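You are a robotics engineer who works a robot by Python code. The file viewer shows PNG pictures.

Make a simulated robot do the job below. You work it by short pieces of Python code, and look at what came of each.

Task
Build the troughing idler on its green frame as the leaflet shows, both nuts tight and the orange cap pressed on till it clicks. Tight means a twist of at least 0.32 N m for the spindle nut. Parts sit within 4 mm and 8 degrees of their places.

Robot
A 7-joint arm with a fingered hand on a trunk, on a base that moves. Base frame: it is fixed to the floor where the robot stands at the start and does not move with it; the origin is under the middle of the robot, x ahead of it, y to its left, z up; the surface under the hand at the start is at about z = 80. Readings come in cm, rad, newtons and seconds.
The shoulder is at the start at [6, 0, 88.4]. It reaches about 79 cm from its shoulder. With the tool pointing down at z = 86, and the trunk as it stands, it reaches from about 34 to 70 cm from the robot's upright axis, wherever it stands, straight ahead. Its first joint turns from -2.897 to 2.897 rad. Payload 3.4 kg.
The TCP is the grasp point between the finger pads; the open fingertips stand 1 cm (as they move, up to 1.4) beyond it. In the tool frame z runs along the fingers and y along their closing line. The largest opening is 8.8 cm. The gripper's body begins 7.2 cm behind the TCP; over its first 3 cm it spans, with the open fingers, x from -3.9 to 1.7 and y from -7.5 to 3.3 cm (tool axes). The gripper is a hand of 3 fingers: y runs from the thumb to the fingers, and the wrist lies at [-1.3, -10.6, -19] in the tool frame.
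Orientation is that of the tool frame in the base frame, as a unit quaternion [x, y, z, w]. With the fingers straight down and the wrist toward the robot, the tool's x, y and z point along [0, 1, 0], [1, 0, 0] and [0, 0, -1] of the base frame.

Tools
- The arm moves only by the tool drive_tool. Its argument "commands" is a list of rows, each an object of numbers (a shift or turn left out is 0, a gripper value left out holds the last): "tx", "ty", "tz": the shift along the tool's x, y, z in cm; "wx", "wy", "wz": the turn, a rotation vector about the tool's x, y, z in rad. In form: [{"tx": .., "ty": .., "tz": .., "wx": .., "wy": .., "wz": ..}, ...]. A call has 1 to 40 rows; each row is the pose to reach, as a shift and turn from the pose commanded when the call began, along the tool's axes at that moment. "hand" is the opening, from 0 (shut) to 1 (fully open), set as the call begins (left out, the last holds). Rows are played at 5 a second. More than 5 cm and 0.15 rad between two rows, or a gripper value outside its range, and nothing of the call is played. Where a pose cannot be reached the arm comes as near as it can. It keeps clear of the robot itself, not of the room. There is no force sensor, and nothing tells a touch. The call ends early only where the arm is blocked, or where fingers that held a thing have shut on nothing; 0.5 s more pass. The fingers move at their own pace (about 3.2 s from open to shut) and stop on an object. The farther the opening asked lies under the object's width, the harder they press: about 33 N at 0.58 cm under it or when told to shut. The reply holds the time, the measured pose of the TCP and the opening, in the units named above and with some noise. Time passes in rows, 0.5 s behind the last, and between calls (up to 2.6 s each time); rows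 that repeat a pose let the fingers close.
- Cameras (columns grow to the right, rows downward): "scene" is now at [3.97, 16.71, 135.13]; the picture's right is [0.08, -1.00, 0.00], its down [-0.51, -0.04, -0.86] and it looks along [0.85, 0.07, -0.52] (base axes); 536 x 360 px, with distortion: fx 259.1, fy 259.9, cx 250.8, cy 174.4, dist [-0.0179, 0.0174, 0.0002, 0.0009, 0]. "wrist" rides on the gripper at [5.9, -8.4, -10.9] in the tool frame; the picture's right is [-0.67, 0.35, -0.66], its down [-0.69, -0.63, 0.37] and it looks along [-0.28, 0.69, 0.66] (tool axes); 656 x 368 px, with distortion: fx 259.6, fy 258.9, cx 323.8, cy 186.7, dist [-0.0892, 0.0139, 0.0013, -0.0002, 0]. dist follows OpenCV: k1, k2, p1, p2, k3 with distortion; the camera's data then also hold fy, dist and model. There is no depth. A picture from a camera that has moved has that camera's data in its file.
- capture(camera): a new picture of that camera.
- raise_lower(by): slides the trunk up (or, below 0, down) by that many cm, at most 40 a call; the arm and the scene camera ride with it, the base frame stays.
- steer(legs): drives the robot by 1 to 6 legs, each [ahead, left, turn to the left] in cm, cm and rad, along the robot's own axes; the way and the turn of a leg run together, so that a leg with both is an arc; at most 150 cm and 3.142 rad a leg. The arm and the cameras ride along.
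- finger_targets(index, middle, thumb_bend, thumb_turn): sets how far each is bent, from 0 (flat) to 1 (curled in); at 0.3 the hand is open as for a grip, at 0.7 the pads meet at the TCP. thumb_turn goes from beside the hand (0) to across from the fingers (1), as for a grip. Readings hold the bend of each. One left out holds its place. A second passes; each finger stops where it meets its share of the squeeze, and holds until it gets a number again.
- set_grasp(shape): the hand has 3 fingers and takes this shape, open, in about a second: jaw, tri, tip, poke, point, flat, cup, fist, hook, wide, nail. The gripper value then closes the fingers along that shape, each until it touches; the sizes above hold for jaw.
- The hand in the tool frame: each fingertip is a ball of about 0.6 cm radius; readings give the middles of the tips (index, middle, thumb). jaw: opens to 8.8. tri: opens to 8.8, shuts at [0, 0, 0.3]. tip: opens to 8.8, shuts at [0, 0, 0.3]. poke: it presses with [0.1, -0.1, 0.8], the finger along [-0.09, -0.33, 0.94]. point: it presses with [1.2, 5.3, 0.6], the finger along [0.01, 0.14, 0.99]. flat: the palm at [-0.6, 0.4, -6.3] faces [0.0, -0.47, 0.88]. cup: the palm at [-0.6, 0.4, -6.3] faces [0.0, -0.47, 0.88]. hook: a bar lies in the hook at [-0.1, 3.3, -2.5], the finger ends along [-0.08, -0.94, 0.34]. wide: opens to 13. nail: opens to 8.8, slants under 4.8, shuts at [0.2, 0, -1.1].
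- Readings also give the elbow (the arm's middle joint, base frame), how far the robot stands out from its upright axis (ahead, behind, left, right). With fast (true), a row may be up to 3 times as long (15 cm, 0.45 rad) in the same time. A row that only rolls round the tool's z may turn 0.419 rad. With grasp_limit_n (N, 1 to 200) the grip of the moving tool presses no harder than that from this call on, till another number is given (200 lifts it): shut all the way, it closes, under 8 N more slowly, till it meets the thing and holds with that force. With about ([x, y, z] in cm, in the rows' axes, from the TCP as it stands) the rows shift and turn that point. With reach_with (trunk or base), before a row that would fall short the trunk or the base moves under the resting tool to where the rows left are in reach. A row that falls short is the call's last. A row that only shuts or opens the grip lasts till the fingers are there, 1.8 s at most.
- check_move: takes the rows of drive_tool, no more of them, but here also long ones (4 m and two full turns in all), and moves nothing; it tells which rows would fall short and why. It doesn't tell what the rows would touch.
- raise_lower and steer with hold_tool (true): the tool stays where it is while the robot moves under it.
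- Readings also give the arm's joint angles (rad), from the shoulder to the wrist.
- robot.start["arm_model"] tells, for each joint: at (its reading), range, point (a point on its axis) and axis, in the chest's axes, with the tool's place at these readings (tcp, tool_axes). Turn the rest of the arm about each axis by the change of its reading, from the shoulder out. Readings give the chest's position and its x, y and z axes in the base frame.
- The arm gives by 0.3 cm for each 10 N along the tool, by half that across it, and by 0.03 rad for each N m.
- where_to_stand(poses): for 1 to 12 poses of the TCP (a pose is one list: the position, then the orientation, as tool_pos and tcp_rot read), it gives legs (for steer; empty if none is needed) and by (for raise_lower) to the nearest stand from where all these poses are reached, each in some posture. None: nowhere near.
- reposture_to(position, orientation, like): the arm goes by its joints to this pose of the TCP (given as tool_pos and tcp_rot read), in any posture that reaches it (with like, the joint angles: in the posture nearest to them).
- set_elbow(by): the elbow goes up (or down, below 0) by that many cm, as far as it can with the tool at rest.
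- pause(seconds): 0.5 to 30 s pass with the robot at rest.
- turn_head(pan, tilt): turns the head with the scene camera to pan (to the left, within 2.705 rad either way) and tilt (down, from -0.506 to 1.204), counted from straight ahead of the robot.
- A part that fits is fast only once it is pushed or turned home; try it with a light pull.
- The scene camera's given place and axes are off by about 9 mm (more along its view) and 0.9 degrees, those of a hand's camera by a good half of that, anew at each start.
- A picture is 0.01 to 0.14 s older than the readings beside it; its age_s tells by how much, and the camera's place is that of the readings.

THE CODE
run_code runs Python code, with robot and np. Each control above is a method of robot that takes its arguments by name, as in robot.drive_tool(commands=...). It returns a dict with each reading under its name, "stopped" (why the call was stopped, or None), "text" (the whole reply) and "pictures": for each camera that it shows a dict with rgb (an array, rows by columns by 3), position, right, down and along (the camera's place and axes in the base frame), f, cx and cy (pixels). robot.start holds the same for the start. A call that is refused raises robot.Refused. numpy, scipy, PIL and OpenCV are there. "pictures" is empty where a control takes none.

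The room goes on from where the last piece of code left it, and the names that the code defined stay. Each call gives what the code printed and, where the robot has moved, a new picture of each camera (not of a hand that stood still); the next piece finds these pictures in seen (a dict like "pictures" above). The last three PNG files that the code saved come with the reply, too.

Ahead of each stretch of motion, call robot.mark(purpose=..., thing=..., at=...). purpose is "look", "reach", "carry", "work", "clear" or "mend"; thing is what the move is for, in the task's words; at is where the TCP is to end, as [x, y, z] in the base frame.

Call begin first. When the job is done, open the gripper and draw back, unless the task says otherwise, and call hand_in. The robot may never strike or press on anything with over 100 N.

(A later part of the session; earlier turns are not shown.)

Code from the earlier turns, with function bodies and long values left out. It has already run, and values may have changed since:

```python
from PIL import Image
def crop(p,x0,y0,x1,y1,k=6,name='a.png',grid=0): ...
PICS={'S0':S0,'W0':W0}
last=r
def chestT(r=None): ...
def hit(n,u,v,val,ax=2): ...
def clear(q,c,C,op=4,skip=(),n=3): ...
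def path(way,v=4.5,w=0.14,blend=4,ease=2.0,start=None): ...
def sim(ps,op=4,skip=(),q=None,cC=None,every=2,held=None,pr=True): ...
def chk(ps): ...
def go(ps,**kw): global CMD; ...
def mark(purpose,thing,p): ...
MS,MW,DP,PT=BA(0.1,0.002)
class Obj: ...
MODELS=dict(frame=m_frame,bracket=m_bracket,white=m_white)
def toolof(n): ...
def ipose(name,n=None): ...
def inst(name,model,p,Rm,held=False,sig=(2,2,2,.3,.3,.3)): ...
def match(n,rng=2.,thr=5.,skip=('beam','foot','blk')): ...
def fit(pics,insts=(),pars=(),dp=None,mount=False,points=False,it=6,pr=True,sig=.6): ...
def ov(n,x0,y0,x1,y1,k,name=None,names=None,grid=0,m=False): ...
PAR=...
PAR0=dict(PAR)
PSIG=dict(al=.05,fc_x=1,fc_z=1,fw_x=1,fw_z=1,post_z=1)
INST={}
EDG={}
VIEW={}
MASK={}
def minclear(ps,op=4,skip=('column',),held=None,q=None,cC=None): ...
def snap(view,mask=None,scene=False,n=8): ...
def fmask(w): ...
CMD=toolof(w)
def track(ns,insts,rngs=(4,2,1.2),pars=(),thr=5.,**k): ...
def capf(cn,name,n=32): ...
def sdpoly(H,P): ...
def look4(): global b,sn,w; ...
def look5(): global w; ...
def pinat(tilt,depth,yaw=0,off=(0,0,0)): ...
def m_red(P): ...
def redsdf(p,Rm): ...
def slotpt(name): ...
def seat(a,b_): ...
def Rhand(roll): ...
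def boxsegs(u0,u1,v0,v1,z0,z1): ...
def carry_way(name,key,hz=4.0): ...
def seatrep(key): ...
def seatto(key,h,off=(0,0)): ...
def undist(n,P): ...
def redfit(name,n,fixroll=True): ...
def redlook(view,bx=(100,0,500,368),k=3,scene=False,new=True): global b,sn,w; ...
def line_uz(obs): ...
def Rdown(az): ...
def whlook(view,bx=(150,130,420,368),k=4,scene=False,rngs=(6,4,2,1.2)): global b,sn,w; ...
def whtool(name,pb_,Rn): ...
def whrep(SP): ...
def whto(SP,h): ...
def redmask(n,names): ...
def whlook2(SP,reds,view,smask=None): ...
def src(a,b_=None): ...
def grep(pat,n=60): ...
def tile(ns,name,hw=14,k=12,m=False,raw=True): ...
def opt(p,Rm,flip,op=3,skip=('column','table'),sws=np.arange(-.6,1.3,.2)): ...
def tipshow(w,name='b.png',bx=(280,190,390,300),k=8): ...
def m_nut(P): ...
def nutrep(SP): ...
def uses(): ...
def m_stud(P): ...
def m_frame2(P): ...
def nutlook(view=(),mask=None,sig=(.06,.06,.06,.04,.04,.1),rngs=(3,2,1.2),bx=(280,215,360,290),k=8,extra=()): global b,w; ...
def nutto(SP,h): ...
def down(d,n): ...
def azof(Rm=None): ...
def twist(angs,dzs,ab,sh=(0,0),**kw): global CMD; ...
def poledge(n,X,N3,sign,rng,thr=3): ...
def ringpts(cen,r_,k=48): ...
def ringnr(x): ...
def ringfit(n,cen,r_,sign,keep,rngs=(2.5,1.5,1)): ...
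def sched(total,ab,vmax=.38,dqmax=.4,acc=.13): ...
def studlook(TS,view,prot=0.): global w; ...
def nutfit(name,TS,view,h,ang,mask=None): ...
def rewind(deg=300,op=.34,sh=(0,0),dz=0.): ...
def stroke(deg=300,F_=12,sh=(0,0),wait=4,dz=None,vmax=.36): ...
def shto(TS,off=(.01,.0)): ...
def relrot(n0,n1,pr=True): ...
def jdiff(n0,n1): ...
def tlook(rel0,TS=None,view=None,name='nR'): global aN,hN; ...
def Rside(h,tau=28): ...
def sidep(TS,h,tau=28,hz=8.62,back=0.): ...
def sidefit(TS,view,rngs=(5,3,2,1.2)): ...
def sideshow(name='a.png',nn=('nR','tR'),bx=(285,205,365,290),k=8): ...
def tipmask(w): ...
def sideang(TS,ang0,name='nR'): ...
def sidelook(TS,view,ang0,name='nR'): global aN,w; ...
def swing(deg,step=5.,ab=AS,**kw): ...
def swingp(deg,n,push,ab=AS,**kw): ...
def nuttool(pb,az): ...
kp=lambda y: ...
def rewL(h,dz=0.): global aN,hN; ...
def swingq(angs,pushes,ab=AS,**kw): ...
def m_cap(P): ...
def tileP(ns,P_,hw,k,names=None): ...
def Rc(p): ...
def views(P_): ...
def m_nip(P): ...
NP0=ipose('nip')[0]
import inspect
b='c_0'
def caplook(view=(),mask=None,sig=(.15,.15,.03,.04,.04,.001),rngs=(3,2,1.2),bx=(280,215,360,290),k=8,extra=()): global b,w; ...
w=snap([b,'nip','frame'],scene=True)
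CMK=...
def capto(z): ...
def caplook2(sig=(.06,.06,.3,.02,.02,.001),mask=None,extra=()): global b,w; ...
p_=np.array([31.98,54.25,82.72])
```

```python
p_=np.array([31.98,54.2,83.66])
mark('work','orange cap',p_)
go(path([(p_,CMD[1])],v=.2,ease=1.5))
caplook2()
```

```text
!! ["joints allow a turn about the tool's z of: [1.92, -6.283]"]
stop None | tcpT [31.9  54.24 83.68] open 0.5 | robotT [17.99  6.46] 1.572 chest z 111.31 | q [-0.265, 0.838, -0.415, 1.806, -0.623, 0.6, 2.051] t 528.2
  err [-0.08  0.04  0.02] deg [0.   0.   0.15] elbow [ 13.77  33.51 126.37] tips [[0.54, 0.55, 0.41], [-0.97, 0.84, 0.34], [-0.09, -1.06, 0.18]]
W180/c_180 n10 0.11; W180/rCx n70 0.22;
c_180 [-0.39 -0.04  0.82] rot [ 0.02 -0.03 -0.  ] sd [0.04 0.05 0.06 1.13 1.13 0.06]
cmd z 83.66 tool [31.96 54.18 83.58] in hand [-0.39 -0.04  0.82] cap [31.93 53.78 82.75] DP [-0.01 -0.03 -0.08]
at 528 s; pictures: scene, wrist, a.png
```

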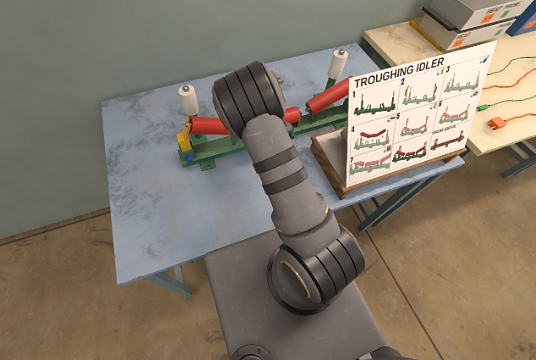

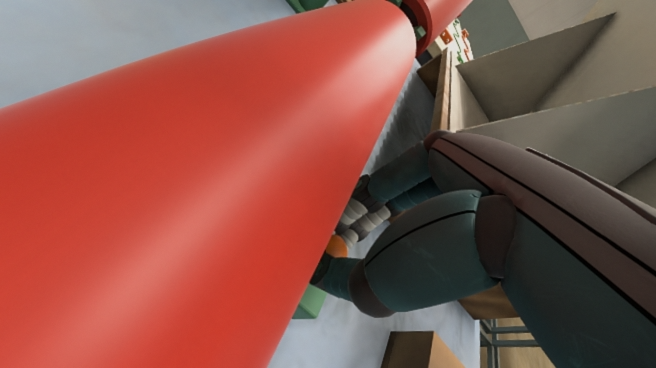

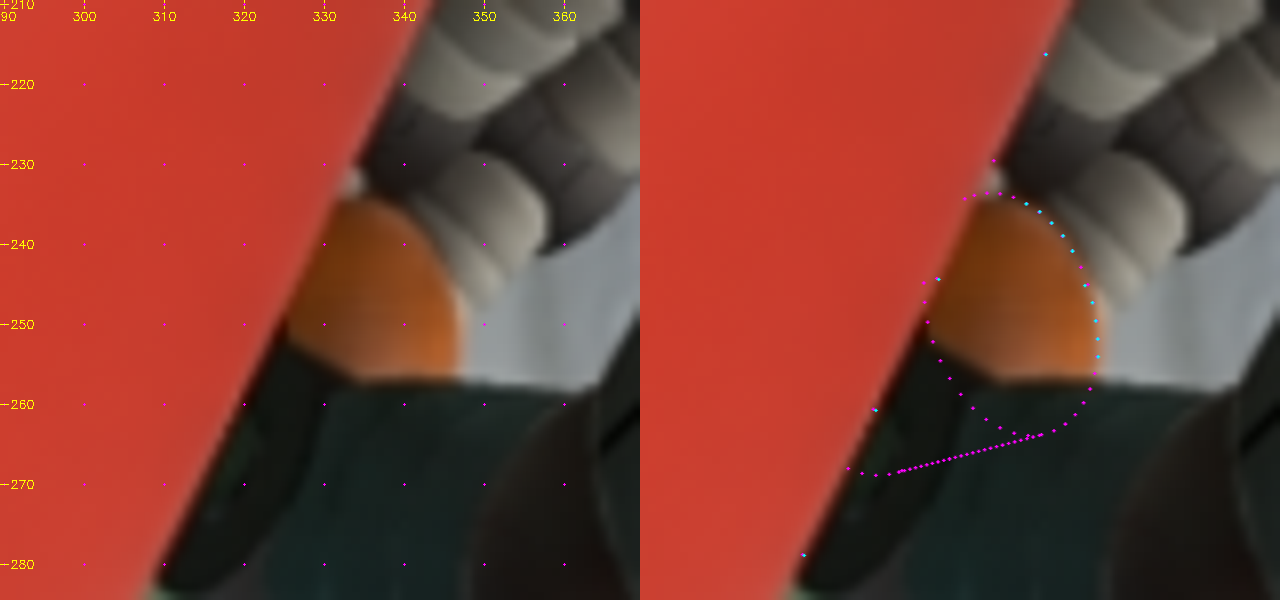

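```python
print(ipose('nip'))
grep("PAR\\.update|PAR\\[") if 'PAR' in globals() else None
print({k:v for k,v in PAR.items() if k[0] in 'nc'} if 'PAR' in globals() else '')
Image.fromarray(np.hstack([crop(PICS['W178'],270,240,315,280,16,None,5),ov('W178',270,240,315,280,16,m=True)])).save('a.png')
```

```text
(array([31.98, 53.78, 82.14]), array([[ 0.86, -0.5 ,  0.  ],
       [ 0.5 ,  0.86,  0.  ],
       [ 0.  ,  0.  ,  1.  ]]))
code27 158         if pars: print(', '.join('%s %.3f(%.2f)'%(v[1],PAR[v[1]],sd[j]) for j,v in enumerate(var) if v[4][0]=='par'))
code28 2 PAR.update(f_w=1.5,slot_h=2.2,fc_z=7.8,fc_x=8.5,fw_z=8.1,fw_x=12.35,b_fx=2.28,b_fz=12.8,slot_w=.55,slot_c=1.4,f_t=.55,b_hz=2.15);PAR0.update(PAR)
code28 9 EXTRA.append(lambda:np.array([(ipose(k)[0][2]-h()-ipose('frame')[0][2])/.02 for k,h in(('y1',lambda:PAR['b_a']),('y2',lambda:PAR['b_a']),('wh1',lambda:0),('wh2',lambda:0))]))
code31 17 pe,Re=toolfor('y1a',F(-PAR['sock_x'],0,PAR['sock_z']+3.0),RF);print(pe)
code32 1 pf,Rf=toolfor('y1a',F(-PAR['sock_x'],0,3.35),RF)
code36 4 pe,Re=toolfor('y1b',F(-PAR['sock_x'],0,PAR['sock_z']+3.0),RF)
code37 3     pe,Re=toolfor('y1b',F(-PAR['sock_x'],0,PAR['sock_z']+2.0),RF)
code38 1 pe,Re=toolfor('y1b',F(-PAR['sock_x'],0,PAR['sock_z']+2.0),RF)
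code59 9 Rg=Rfork(be,80);dp=Rs_@[np.sin(d2(25)),0,np.cos(d2(25))];gf=ps_+Rs_@[PAR['b_fx'],0,PAR['b_fz']]-1.6*dp-Rg@[-.15,0,.3];print(gf,be)
code61 5 def tipc(d,y): al=PAR['al'];h=PAR['slot_h'];return [PAR['b_fx']+d*np.cos(al)+h*np.sin(al),y,PAR['b_fz']-d*np.sin(al)+h*np.cos(al)]
code61 8 ph,Rh=ipose(b);al=PAR['al'];Rpl=Rh@rv([0,al,0]);o=ph+Rh@[PAR['b_fx'],0,PAR['b_fz']]
code68 8 new=dict(k_L=2.1,k_r=.95,p_L=4.9,p_r=.38,pb_x=5.,pb_y=1.75,pb_z=3.5,r_w=21.5,r_z=7.,r_t=1.2,r_i=1.,r_j=1.);PAR.update(new);PAR0.update(new)
code81 5 MODELS['pin']=m_pin;PAR['k_b']=PAR0['k_b']=.03;PAR['k_L']=PAR0['k_L']=2.0
code81 7     INST[b]['x'][:]=x[:6];PAR['p_L']=x[6];p,Rm=ipose(b,w);t=p+Rm[:,2]*x[6];k=p-Rm[:,2]*2
code81 12     p,Rm=inF(b,w);ph,Rh=ipose(b);print('shoulder',p,'tip',p+Rm[:,2]*PAR['p_L'],'axis',Rm[:,2].round(3),'| in hand',ph-1.15*Rh[:,2],Rh[:,2])
code82 2     p,Rm=ipose(b,w);pf,Rf=ipose('frame');d=Rm[:,2];t=p+d*PAR['p_L'];a=Rf@np.array(axis,float);a/=np.linalg.norm(a);cr=np.cross(d,a);D=rv(cr/max(np.linalg.norm(cr),1e-9)*np.arctan2(np.linalg.norm(cr),d@a))
code82 8 HZ=PAR['hole_z'];HX=PAR['sock_x']
code83 1 PAR['hole_r']=.45;PM=MASK[w]
code95 5 HR=F(PAR['sock_x'],-PAR['sock_o'],PAR['hole_z']);print(HR)
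code96 2     tip=HR+[0,depth,0];return tip-ax*(PAR['p_L']+g)-.3*Rm[:,2],Rm
code98 0 HL=F(-PAR['sock_x'],-PAR['sock_o'],PAR['hole_z']);ENV['pinL']=cyl(HL,HL-[0,2,0],1.0)
code103 2 track([w],['pinL'],(4,2,1.2),thr=2.5);print(inF('pinL',w)[0],-PAR['sock_o']);ov(w,240,170,420,350,5,'a.png',m=True)
code109 3 for k_,v_,sg_ in (('p_L2',5.15,.3),('p_r2',.22,.1)): PAR[k_]=v_;PAR0[k_]=v_;PSIG[k_]=sg_
code110 6     tip=HR+ax*depth;return tip-Rm@(ph+Rh[:,2]*PAR['p_L2']),Rm
code125 3     tip=HR+ax*depth;return tip-Rm@(ph+Rh[:,2]*PAR['p_L2']),Rm
code130 1     p,Rm=ipose(b,w);d=Rm[:,2];t=p+d*PAR['p_L2'];a=RF@rv([-d2(tilt),0,0])@[0,1,0];D=minrot(d,a)
code130 4     p,Rm=ipose(b,w);d=Rm[:,2];t=p+d*PAR['p_L2'];dep=(t-HR)[1]/d[1];print('depth %.2f'%dep,'axis at mouth',t-d*dep-HR,'tilt %.1f yaw %.1f'%(-np.degrees(np.arcsin(d[2])),np.degrees(np.arctan2(-d[0],d[1]))))
code136 0 PAR['p_L2']=4.9;PAR['p_L']=4.62
code136 13     MASK[sn]=SM;VIEW[sn]=['frame','yL','wh1','wh2'];track([sn],[],(2,1.2));VIEW[sn]+=[b,'yR'];p,Rm=ipose(b,w);print(DP[w],'hole px',prj(w,HR),'tip px',prj(w,p+Rm[:,2]*PAR['p_L2']),'knob c',p-Rm[:,2]-HR)
code139 1     p,Rm=ipose(b,w);d=Rm[:,2];t=p+d*PAR['p_L2'];a=RF@rv([0,0,d2(yaw)])@rv([-d2(tilt),0,0])@[0,1,0];D=minrot(d,a)
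code143 7 for k_,v_,sg_ in (('rd_L',15.5,1),('rd_r',2.5,.3),('rd_af',1.05,.1),('rd_A',18.5,1)): PAR[k_]=v_;PAR0[k_]=v_;PSIG[k_]=sg_
code145 6 rc=.635;al=PAR['al']
code145 9     p,Rm=ipose(name);return [p+Rm@[sg*PAR['b_fx'],0,PAR['b_fz']] for sg in(1,-1)]
code145 13 SEAT={'C':seat(F(-PAR['fc_x'],0,PAR['fc_z']),F(PAR['fc_x'],0,PAR['fc_z'])),'R':seat(F(PAR['fw_x'],0,PAR['fw_z']),sR),'L':seat(sL,F(-PAR['fw_x'],0,PAR['fw_z']))}
code152 0 sR=min(slotpt('yR2'),key=lambda a:a[0]);SEAT['R']=seat(F(PAR['fw_x'],0,PAR['fw_z']),sR);print(SEAT['R'])
code160 0 sR=min(slotpt('yR2'),key=lambda a:a[0]);SEAT['R']=seat(F(PAR['fw_x'],0,PAR['fw_z']),sR);print(SEAT['R'][2])
code175 5 SPL=F(-PAR['post_x'],PAR['post_y'],PAR['post_z']);SPR=F(PAR['post_x'],PAR['post_y'],PAR['post_z']);print(SPL,SPR)
code178 2 HW=heldsph(b,WHS);Rp=Rdown(200);SH=PAR['sp_z2']-PAR['post_z']
code202 5 for k_,v_ in dict(n_af=1.7,n_h=.8,n_r=.5).items(): PAR[k_]=PAR0[k_]=v_
code213 7 MODELS['nut']=m_nut;PAR['n_h']=.8;PAR['n_af']=1.7;PAR['n_r']=.525
code219 3 for k_,v_ in dict(t_z0=8.15,t_r0=.59,t_z1=9.5,t_r1=.5,t_z2=9.6,t_r2=.4).items(): PAR[k_]=PAR0[k_]=v_;PSIG[k_]=.05
code280 3 for k_,v_ in dict(c_h=1.5,c_r=.75).items(): PAR[k_]=PAR0[k_]=v_
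code284 5 for k_,v_ in dict(g_af=1.2,g_h=.5,g_z=1.8,g_r=.33).items(): PAR[k_]=PAR0[k_]=v_
code285 0 inst('nip','nip',[32.0,53.74,82.0],rv([0,0,d2(30)]),False,sig=(.3,.3,.04,0,0,.3));PAR['g_h']=PAR0['g_h']=.65;PAR['g_af']=PAR0['g_af']=1.28
{'n_af': 1.7, 'n_h': 0.8, 'n_r': 0.525, 'c_h': np.float64(1.3790455293723676), 'c_r': np.float64(0.7496649023657579)}
at 528 s; pictures: a.png
```

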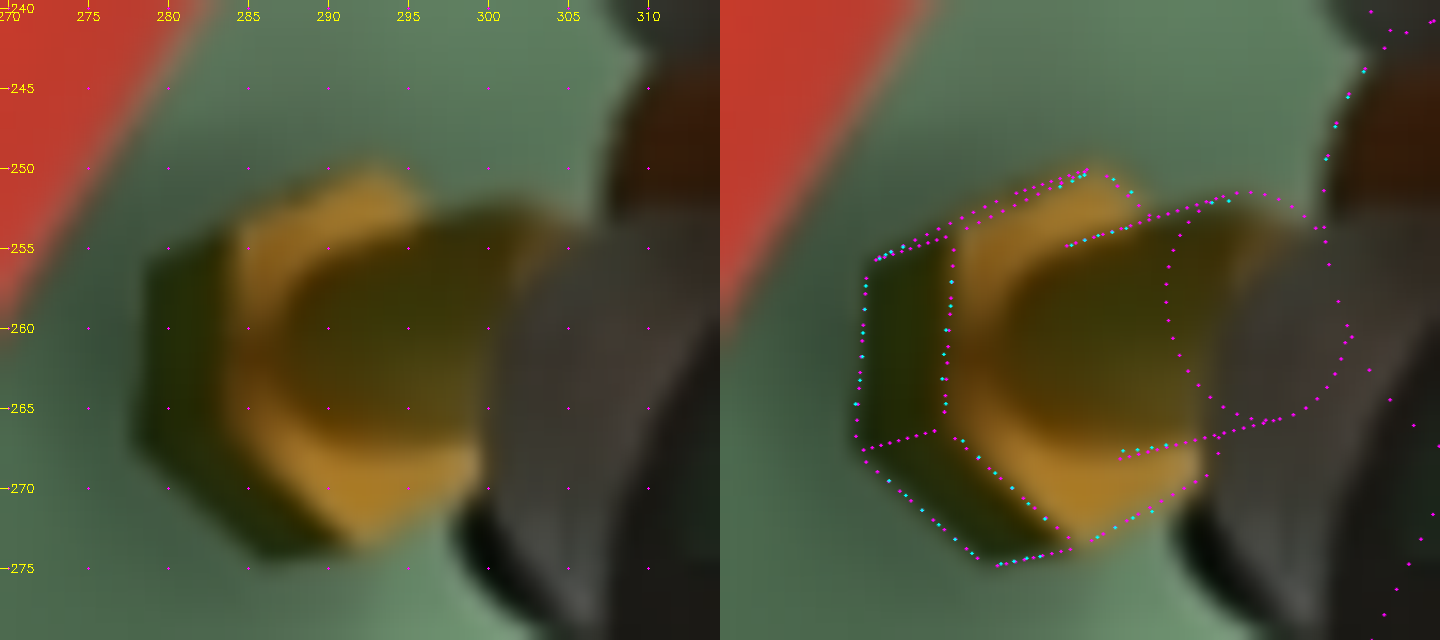

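```python
print({k:round(v,3) for k,v in PAR.items() if k[:2] in ('g_','pb')}, NP0[2]+PAR['g_h'])
print(ipose('block'),ipose('block2'))
```

```text
{'pb_x': np.float64(4.995), 'pb_y': np.float64(1.983), 'pb_z': np.float64(3.548), 'g_af': np.float64(1.206), 'g_h': np.float64(0.592), 'g_z': np.float64(1.633), 'g_r': np.float64(0.395)} 82.73619246569542
(array([33.67, 38.82, 79.99]), array([[ 0.58, -0.82,  0.  ],
       [ 0.82,  0.58,  0.  ],
       [ 0.  ,  0.  ,  1.  ]])) (array([30.96, 38.73, 80.  ]), array([[ 0.07, -1.  ,  0.  ],
       [ 1.  ,  0.07, -0.  ],
       [ 0.  ,  0.  ,  1.  ]]))
at 528 s; pictures: none, as the robot has not moved
```

```python
p0=np.array([31.98,54.15,83.47]);p1=np.array([31.9,53.2,88.])
mark('clear','orange cap',p1)
ps=[(p0,CMD[1])]*5+path([(p0+[0,0,2],CMD[1]),(p1,CMD[1])],v=1.2,blend=1,ease=1.5,start=(p0,CMD[1]))
print(minclear(ps,3.2,skip=('column','nip')))
go(ps[:5],hand=3.2/8.9)
```

```text
{'arm': (0.9, 'rC', 'fing', 0), 'held': (99,), 'e': np.float64(0.0), 'dq': np.float64(0.04), 'q': array([-0.29,  0.68, -0.43,  1.89, -0.64,  0.66,  2.01])}
!! ["joints allow a turn about the tool's z of: [1.92, -6.283]"]
stop None | tcpT [31.89 54.2  83.65] open 3.09 | robotT [17.98  6.45] 1.572 chest z 111.33 | q [-0.265, 0.84, -0.415, 1.805, -0.623, 0.6, 2.051] t 529.7
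  err [-0.09  0.05  0.18] deg [0.   0.   0.15] elbow [ 13.9   33.31 126.37] tips [[0.45, 2.2, 0.27], [-0.97, 2.16, 0.37], [0.0, -2.15, 0.24]]
at 530 s; pictures: scene, wrist
```

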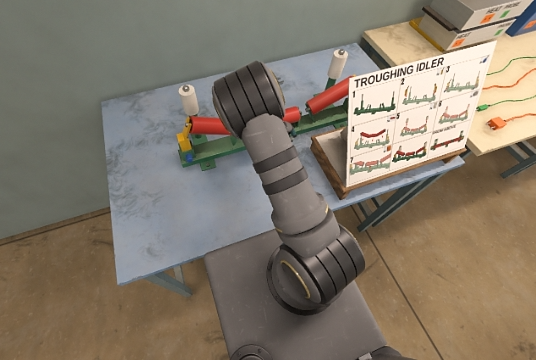

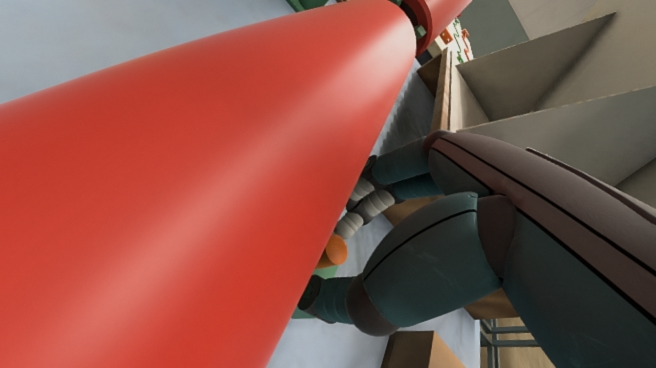

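```python
p1=np.array([31.8,51.0,86.6])
mark('clear','orange cap',p1)
ps=path([(p0+[0,0,2.7],CMD[1]),(p1,CMD[1])],v=1.2,blend=.8,ease=1.5)
print(minclear(ps,3.2,skip=('column','nip')))
go(ps)
inst('capS','cap',[NP0[0],NP0[1],82.73],np.eye(3),sig=(.03,.03,.3,.02,.02,.001))
w=snap(['capS','nip','frame','rCx']);capf('wrist',w,24)
Image.fromarray(tileP([w],NP0+[0,0,1],40,8,['capS','nip'])).save('a.png')
```

```text
{'arm': (1.0, 'rC', 'fing', 0), 'held': (99,), 'e': np.float64(0.0), 'dq': np.float64(0.05), 'q': array([-0.33,  0.68, -0.47,  1.99, -0.67,  0.59,  2.08])}
!! ["joints allow a turn about the tool's z of: [2.269, -6.283]"]
stop None | tcpT [31.75 51.03 86.75] open 3.14 | robotT [17.98  6.45] 1.572 chest z 111.33 | q [-0.304, 0.67, -0.442, 1.983, -0.696, 0.599, 2.089] t 531.3
  err [-0.05  0.03  0.15] deg [0.15 0.06 0.15] elbow [ 13.74  31.12 129.73] tips [[0.45, 2.2, 0.27], [-0.97, 2.16, 0.37], [0.0, -2.15, 0.24]]
at 531 s; pictures: scene, wrist, a.png
```

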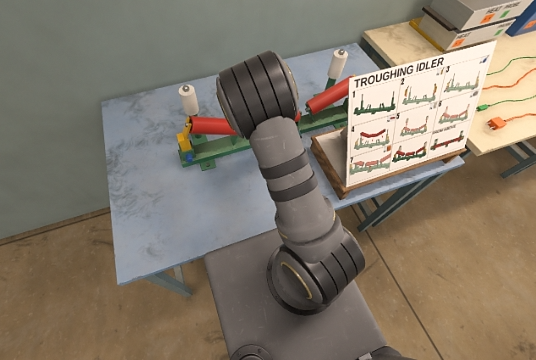

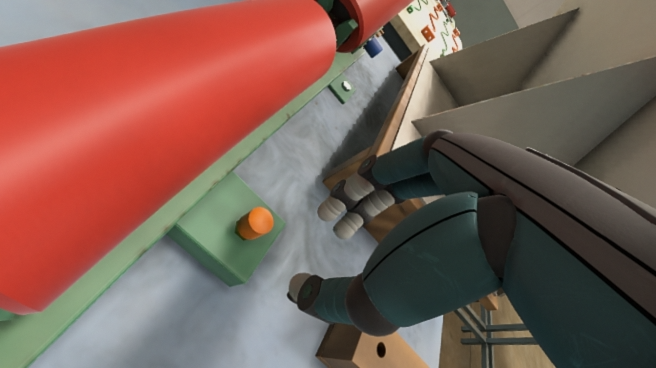

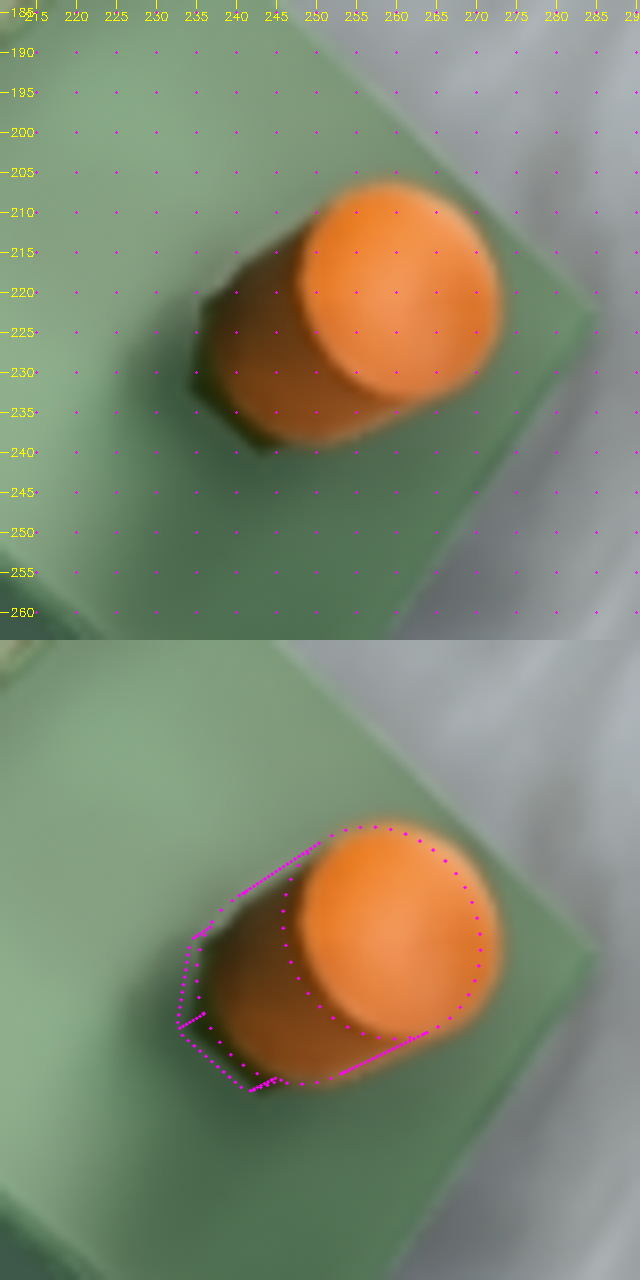

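```python
VIEW[w]=['capS','nip','frame','rCx','block2']
for rng in (8,5,3,2,1.2):
    MASK[w]=fmask(w);match(w,rng if rng<8 else 12,4)
    if rng==8:
        for k_ in [k_ for k_ in EDG if k_[0]==w and k_[1]!='rCx']: EDG.pop(k_)
    EDG.pop((w,'block2'),None)
    fit([w],['capS'] if rng<8 else [],pr=rng==1.2)
print(DP[w])
Image.fromarray(np.hstack([crop(PICS[w],225,195,285,250,12,None,5),ov(w,225,195,285,250,12,m=True)])).save('a.png')
Image.fromarray(ov(w,0,0,656,368,2,m=True)).save('b.png')
```

```text
W181/capS n66 0.12; W181/nip n19 0.20; W181/frame n34 0.17; W181/rCx n69 0.19;
capS [31.96 53.75 82.81] rot [-0.18  0.29  0.  ] sd [0.02 0.01 0.04 0.56 0.61 0.06]
[-0.    0.01 -0.1   0.    0.    0.  ]
at 531 s; pictures: a.png, b.png
```

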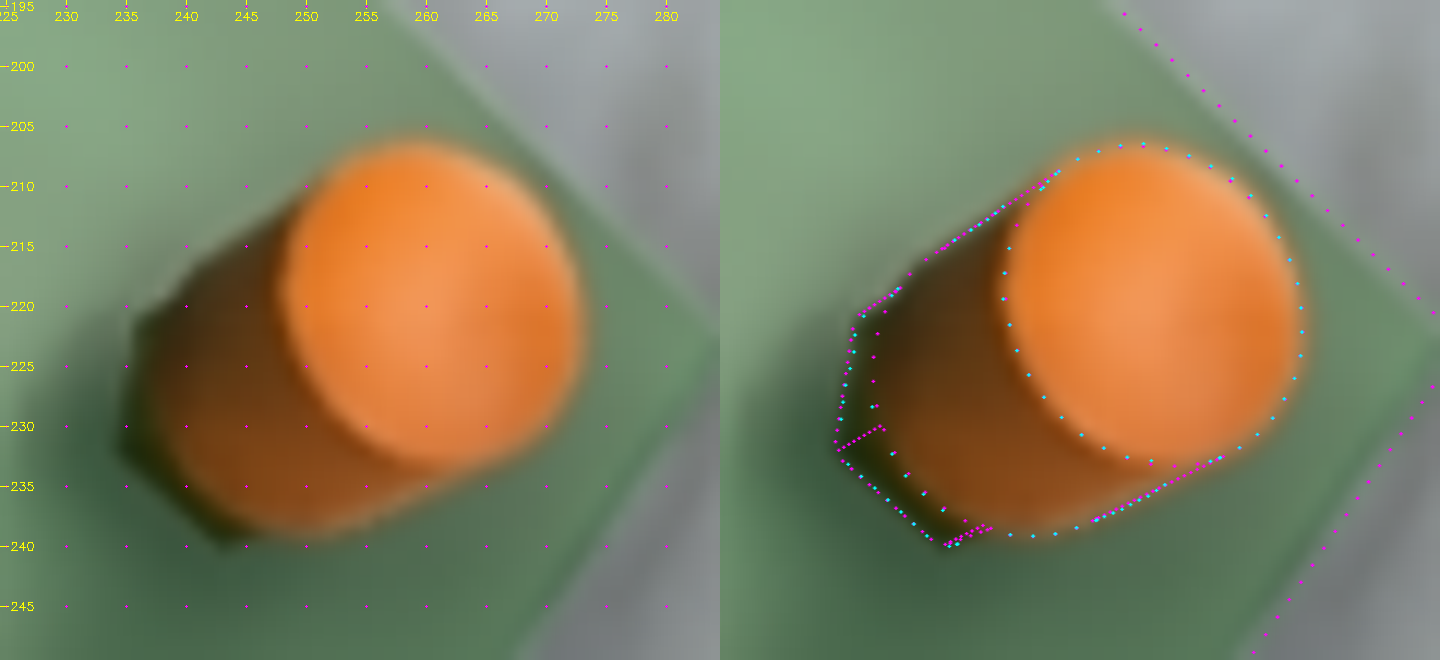

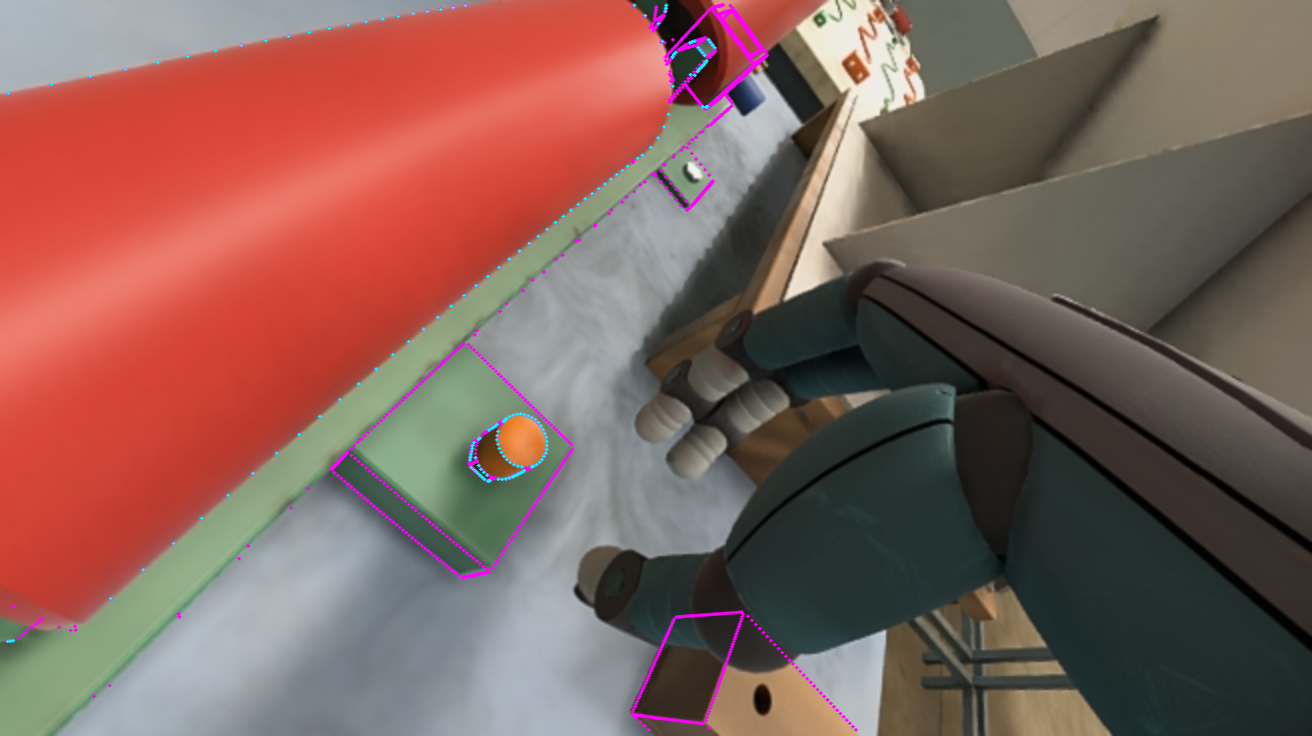

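```python
def m_lug(P):
    o=Obj();o.box(-P['l_x'],P['l_x'],-P['l_y'],3.5,-P['l_z'],0,tag='l');return o.done()
MODELS['lug']=m_lug
for k_,v_ in dict(l_x=1.95,l_y=1.15,l_z=1.2).items(): PAR[k_]=PAR0[k_]=v_;PSIG[k_]=.5
for n,px in (('W181',[(285.5,222),(244,284)]),('W170',[(246,273.5),(214,318)])):
    print(n,[hit(n,np.array(p_),82.14) if False else None for p_ in px])
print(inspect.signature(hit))
inst('lug','lug',NP0,np.eye(3),sig=(.1,.001,.1,.001,.001,.01))
Image.fromarray(tileP(['W170','W171','W181'],NP0+[-1,0,0],65,4,['lug','nip'])).save('a.png')
```

```text
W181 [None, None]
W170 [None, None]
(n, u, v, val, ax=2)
at 531 s; pictures: a.png
```

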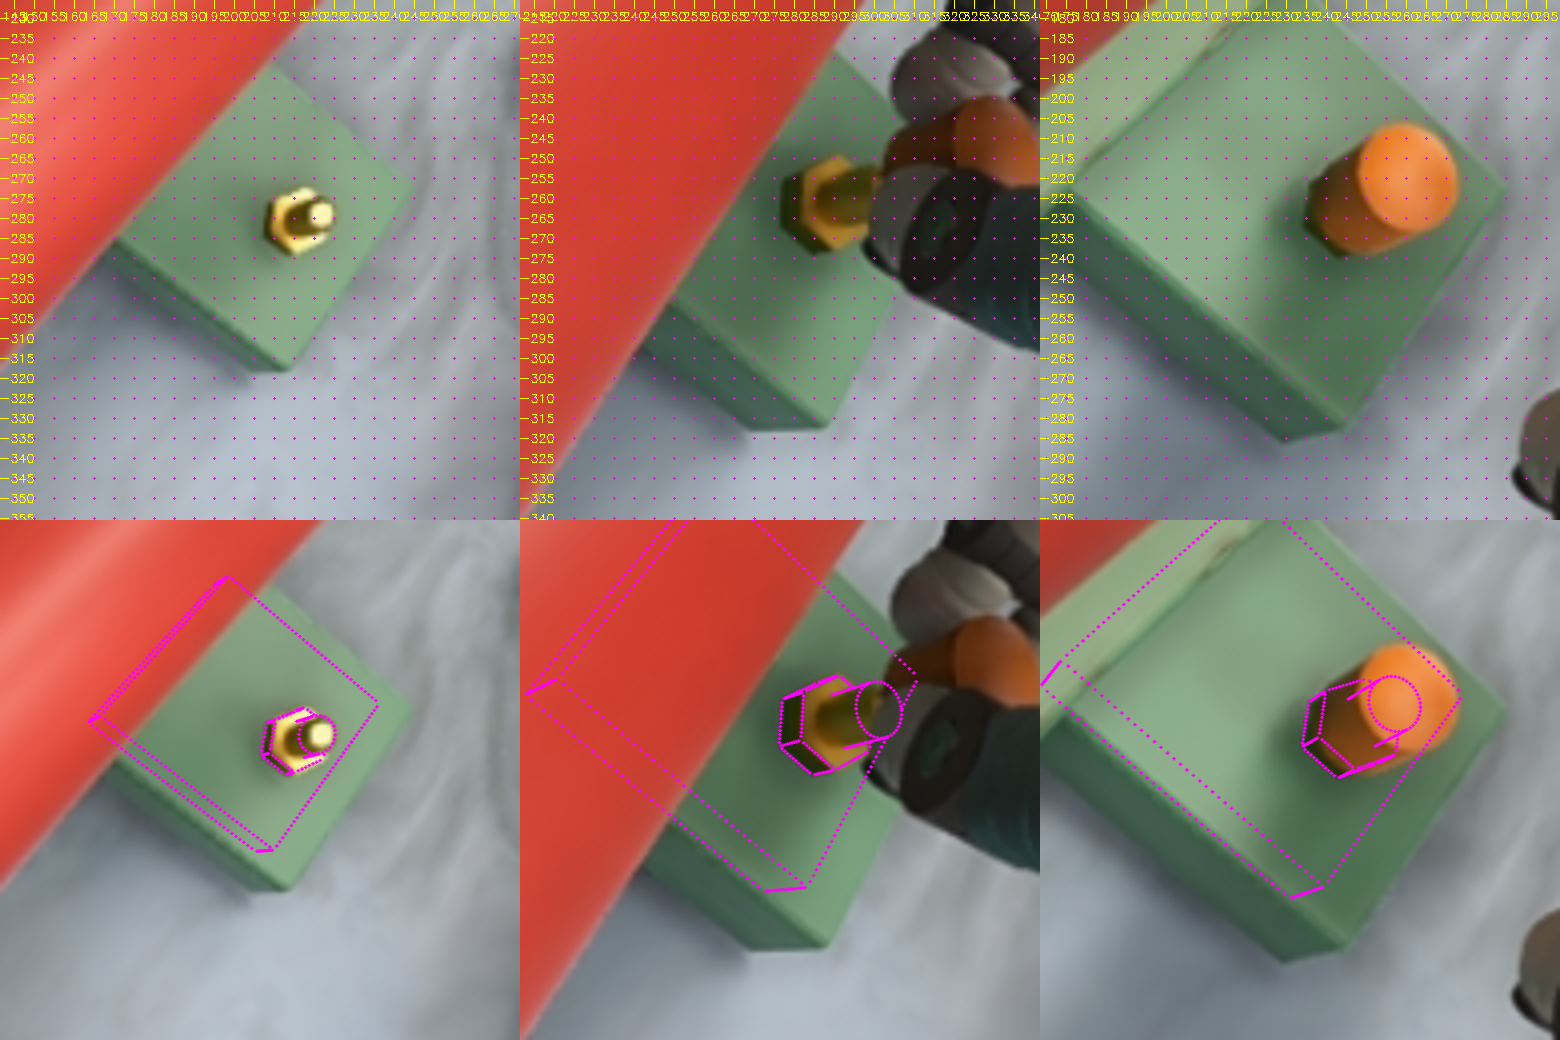

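```python
for k_,v_ in dict(l_x=2.45,l_y=1.95,l_z=2.0).items(): PAR[k_]=PAR0[k_]=v_
allw=['W171','W172','W173','W174','W175','W176','W177','W178','W179','W180','W181']
onw=['W173','W174','W175','W176','W177','W179','W180','W181']
inst('blk3',INST['block2']['model'],*ipose('block2'),sig=(.3,.3,.1,.001,.001,.03))
for n in onw:
    z0=ipose('c_'+n[1:],n)[0][2] if n!='W181' else 82.8
    inst('cs'+n[1:],'cap',[NP0[0],NP0[1],z0],np.eye(3),sig=(.01,.01,.3,.005,.005,.001))
def multi(n,groups):
    out={}
    for names,mask,rng,thr in groups:
        VIEW[n]=list(names);MASK[n]=mask
        for k_ in [k_ for k_ in EDG if k_[0]==n]: EDG.pop(k_)
        match(n,rng,thr);out.update({k_:v for k_,v in EDG.items() if k_[0]==n and k_[1]==names[0]})
    for k_ in [k_ for k_ in EDG if k_[0]==n]: EDG.pop(k_)
    EDG.update(out);VIEW[n]=[g[0][0] for g in groups]
for rng in (4,2,1.2):
    for n in allw:
        fm=fmask(n);rm=redmask(n,['rCx'])
        G=[(['rCx'],[],max(rng,2)*2,5),(['lug'],fm+rm,rng,2),(['blk3'],fm,rng,3)]
        if n in onw: G.append((['cs'+n[1:]],(CMK if n!='W181' else [])+rm,rng,2))
        if n in('W171','W178','W181'): G.append((['nip']+(['cs181'] if n=='W181' else []),fm+rm,rng,2))
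        multi(n,G)
    fit(allw,['lug','blk3','rCx']+['cs'+n[1:] for n in onw],['l_x','l_y','l_z'],pr=rng==1.2)
Image.fromarray(np.hstack([ov(n,270,215,450,368,4,m=True) for n in('W179','W180')])).save('a.png')
```

```text
W171/rCx n85 0.12; W171/lug n70 0.12; W171/blk3 n50 0.08; W171/nip n51 0.07; W172/rCx n79 0.12; W172/lug n48 0.08; W172/blk3 n53 0.07; W173/rCx n74 0.16; W173/lug n21 0.13; W173/blk3 n60 0.08; W173/cs173 n17 0.45; W174/rCx n66 0.12; W174/lug n13 0.06; W174/blk3 n61 0.06; W174/cs174 n10 0.26; W175/rCx n51 0.25; W175/lug n1 0.19; W175/blk3 n64 0.08; W175/cs175 n10 0.26; W176/rCx n65 0.13; W176/lug n11 0.03; W176/blk3 n61 0.07; W176/cs176 n12 0.25; W177/rCx n79 0.14; W177/lug n33 0.12; W177/blk3 n58 0.09; W177/cs177 n21 0.32; W178/rCx n79 0.09; W178/lug n66 0.15; W178/blk3 n53 0.08; W178/nip n52 0.15; W179/rCx n55 0.22; W179/lug n1 0.85; W179/blk3 n65 0.11; W179/cs179 n8 0.22; W180/rCx n67 0.21; W180/lug n8 0.07; W180/blk3 n61 0.05; W180/cs180 n11 0.21; W181/rCx n74 0.14; W181/lug n156 0.27; W181/blk3 n81 0.09; W181/cs181 n68 0.18; W181/nip n17 0.14;
lug [31.9  53.78 82.22] rot [-0.01  0.   -0.1 ] sd [0.02 0.   0.04 0.06 0.06 0.13]
blk3 [30.91 38.84 80.06] rot [ 0.02  0.01 -0.54] sd [0.02 0.02 0.03 0.05 0.06 0.14]
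rCx [31.97 59.77 88.48] rot [ 0.    0.23 -0.12] sd [0.01 0.01 0.02 0.06 0.04 0.04]
cs173 [31.99 53.78 82.89] rot [-0.13  0.05 -0.  ] sd [0.01 0.01 0.02 0.27 0.28 0.06]
cs174 [31.99 53.78 82.8 ] rot [-0.02  0.02 -0.  ] sd [0.01 0.01 0.02 0.29 0.29 0.06]
cs175 [31.99 53.78 82.81] rot [-0.02  0.02 -0.  ] sd [0.01 0.01 0.02 0.29 0.29 0.06]
cs176 [31.99 53.78 82.8 ] rot [-0.02  0.02 -0.  ] sd [0.01 0.01 0.02 0.28 0.28 0.06]
cs177 [31.98 53.77 83.44] rot [0.13 0.01 0.  ] sd [0.01 0.01 0.02 0.27 0.28 0.06]
cs179 [31.99 53.78 82.78] rot [-0.01  0.01  0.  ] sd [0.01 0.01 0.02 0.29 0.29 0.06]
cs180 [31.99 53.78 82.8 ] rot [-0.02  0.02 -0.  ] sd [0.01 0.01 0.02 0.28 0.28 0.06]
cs181 [31.98 53.77 82.81] rot [-0.03  0.02  0.  ] sd [0.01 0.01 0.02 0.25 0.27 0.06]
l_x 2.393(0.01), l_y 1.893(0.02), l_z 2.210(0.02)
at 531 s; pictures: a.png
```

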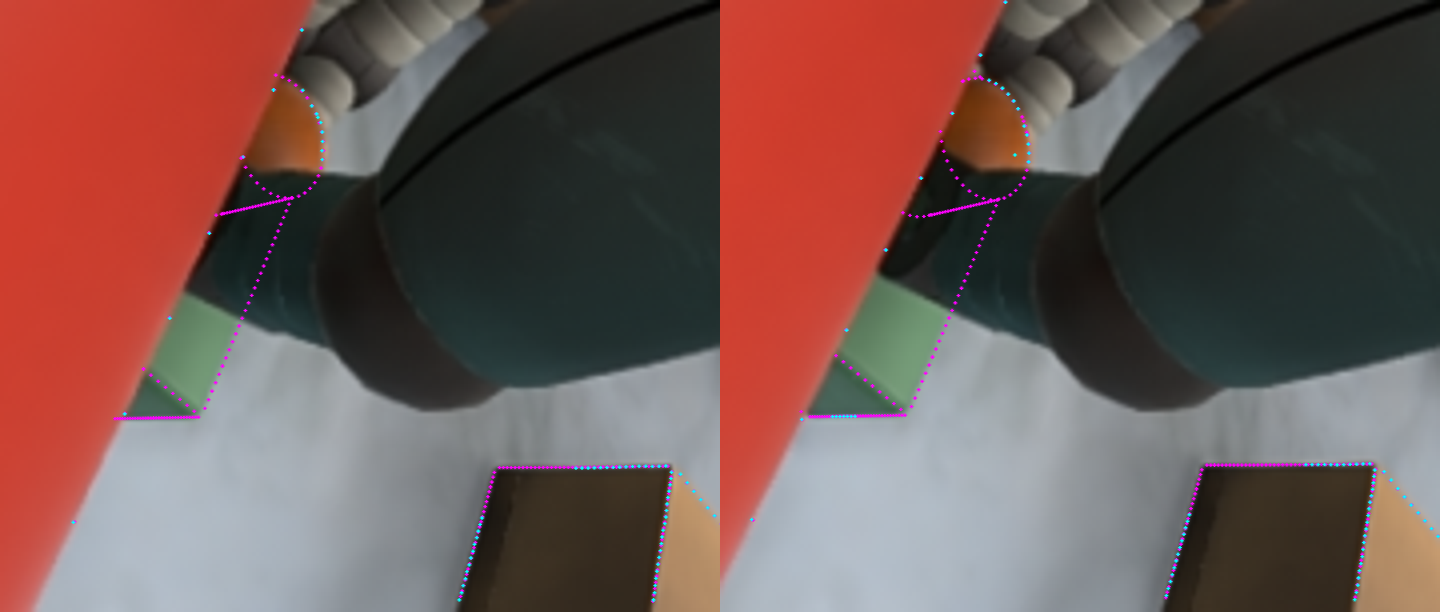

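```python
pb,Rb=ipose('blk3');pb0,Rb0=ipose('block')
a1=np.degrees(np.arctan2(Rb[1,0],Rb[0,0]))-90;a0=np.degrees(np.arctan2(Rb0[1,0],Rb0[0,0]))-90;print(a1,a0)
Rg=Rdown(a1);Re=Rdown(a0)
gp=np.array([pb[0],pb[1],82.3])-Rg@[-.15,0,0];ge=np.array([pb0[0],pb0[1],82.3])-Re@[-.15,0,0]
psA=path([(gp+[0,0,4],Rg),(gp,Rg)],v=2.5,blend=2,ease=2.5)
qa=sim(psA,op=6.5,skip=('column','nip'))
psB=path([(gp+[0,0,.8],Rg),(ge+[0,0,.8],Re),(ge,Re)],v=.8,w=.1,blend=.4,ease=1.5,start=(gp,Rg))
qb=sim(psB,op=4,skip=('column','nip','block'),q=qa)
print(clear(qb,*chestT(),8.8,('column','block'),3))
print(len(psA),len(psB));chk(psA+psB)
```

```text
-4.438511517465457 -35.22738822714564
0 [31.73 50.05 86.58] [-0.32  0.66 -0.46  2.02 -0.71  0.59  2.12] e0.0 dq0.04 [(3.9, 'riser', 'fing'), (5.2, 'rC', 'fing')] 
2 [31.42 45.75 86.47] [-0.41  0.59 -0.52  2.19 -0.76  0.54  2.23] e0.0 dq0.09 [(2.9, 'block', 'tip'), (4.2, 'riser', 'fing')] 
4 [31.07 40.98 86.35] [-0.51  0.52 -0.6   2.37 -0.82  0.5   2.37] e0.0 dq0.09 [(2.4, 'block', 'tip'), (4.5, 'riser', 'fing')] 
6 [30.92 38.99 83.26] [-0.55  0.65 -0.61  2.4  -0.86  0.39  2.51] e0.0 dq0.09 [(1.2, 'block', 'tip'), (2.3, 'table', 'tip')] 
7 [30.92 38.99 82.3 ] [-0.55  0.7  -0.6   2.39 -0.86  0.36  2.54] e0.0 dq0.05 [(1.2, 'block', 'tip'), (1.4, 'table', 'tip')] 
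0 [30.92 38.99 82.82] [-0.55  0.67 -0.6   2.4  -0.86  0.37  2.53] e0.0 dq0.03 [(1.9, 'table', 'tip'), (5.2, 'riser', 'fing')] 
2 [31.82 38.97 83.1 ] [-0.43  0.66 -0.53  2.33 -0.72  0.49  2.47] e0.0 dq0.08 [(2.2, 'table', 'tip'), (4.3, 'riser', 'fing')] 
4 [32.86 38.95 83.1 ] [-0.31  0.68 -0.47  2.24 -0.58  0.6   2.45] e0.0 dq0.07 [(2.2, 'table', 'tip'), (3.4, 'riser', 'fing')] 
6 [33.76 38.94 82.82] [-0.23  0.71 -0.44  2.16 -0.46  0.68  2.45] e0.0 dq0.05 [(1.9, 'table', 'tip'), (2.7, 'riser', 'fing')] 
7 [33.76 38.94 82.3 ] [-0.23  0.73 -0.44  2.15 -0.46  0.67  2.45] e0.0 dq0.02 [(1.4, 'table', 'tip'), (2.6, 'riser', 'fing')] 
[(1.3, 'riser', 'fing'), (1.4, 'table', 'tip'), (5.5, 'leaf', 'fing')]
8 8
every row is in reach
at 531 s; pictures: scene, wrist
```

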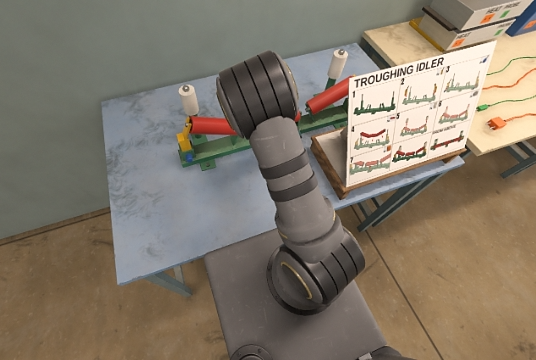

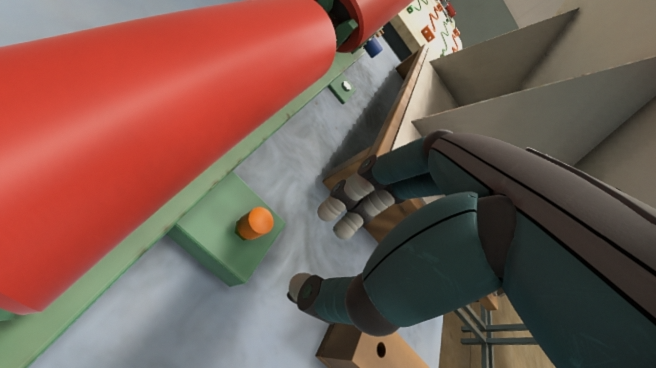

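```python
mark('mend','wooden pin block',gp)
psA=path([(gp+[0,0,4],Rg),(gp,Rg)],v=1.8,blend=2,ease=2.5)
go(psA,hand=6.5/8.9)
w=snap(['blk3']);track([w],[],rngs=(6,3,1.5));print(toolof(w)[0]-gp)
```

```text
!! ["joints allow a turn about the tool's z of: [2.793, -0.349]"]
stop None | tcpT [30.87 39.02 82.29] open 6.4 | robotT [17.98  6.45] 1.572 chest z 111.29 | q [-0.569, 0.703, -0.62, 2.389, -0.838, 0.349, 2.522] t 533.9
  err [-0.05  0.03 -0.01] deg [0.26 0.   0.13] elbow [  9.32  29.39 129.46] tips [[0.43, 3.78, 0.29], [-0.86, 3.83, 0.26], [-0.03, -3.93, 0.36]]
W182/blk3 n185 0.26;
[ 0.01 -0.02  0.13]
at 534 s; pictures: scene, wrist
```

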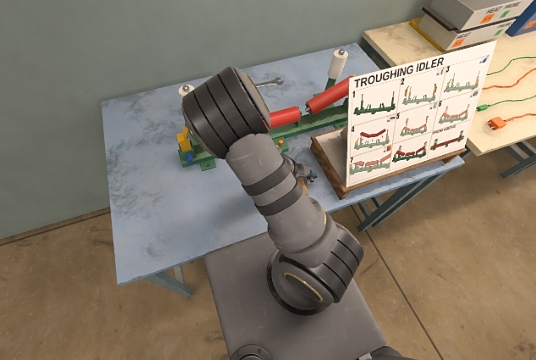

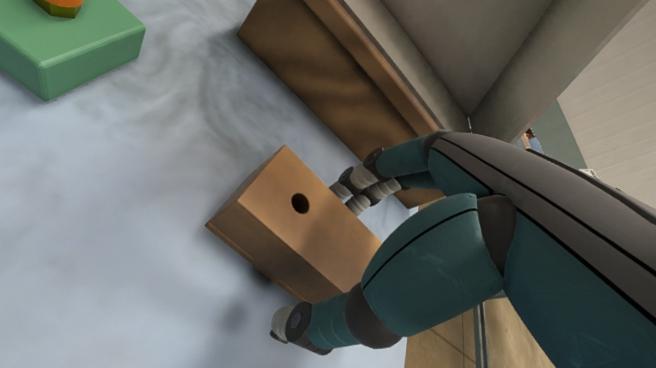

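```python
go([CMD]*6,hand=0,grasp_limit_n=15)
op_=last['fingertips'];print(op_)
if op_[0][1]-op_[2][1]>4.3:
    mark('mend','wooden pin block',ge)
    psB=path([(gp+[0,0,.8],Rg),(ge+[0,0,.8],Re),(ge,Re)],v=.7,w=.09,blend=.4,ease=1.5)
    go(psB)
w=snap(['block','lug','cs181'])
Image.fromarray(ov(w,0,0,656,368,2,names=['block','lug'])).save('a.png')
```

```text
!! ["joints allow a turn about the tool's z of: [2.793, -0.349]"]
stop None | tcpT [30.88 39.01 82.27] open 3.35 | robotT [17.98  6.45] 1.572 chest z 111.29 | q [-0.569, 0.703, -0.62, 2.389, -0.838, 0.347, 2.522] t 536.6
  err [-0.04  0.02 -0.03] deg [0.26 0.   0.13] elbow [  9.58  29.8  129.25] tips [[0.54, 2.2, 0.25], [-1.01, 2.16, 0.22], [0.03, -2.53, 0.16]]
[[0.54, 2.2, 0.25], [-1.01, 2.16, 0.22], [0.03, -2.53, 0.16]]
!! ["joints allow a turn about the tool's z of: [2.269, -1.047]"]
stop None | tcpT [33.69 39.05 82.38] open 3.35 | robotT [17.98  6.45] 1.572 chest z 111.24 | q [-0.236, 0.724, -0.447, 2.15, -0.456, 0.681, 2.445] t 538.8
  err [-0.07  0.12  0.08] deg [-0.08 -0.09  0.08] elbow [ 14.61  32.09 128.9 ] tips [[0.54, 2.2, 0.25], [-1.01, 2.16, 0.22], [0.03, -2.53, 0.16]]
at 539 s; pictures: scene, wrist, a.png
```

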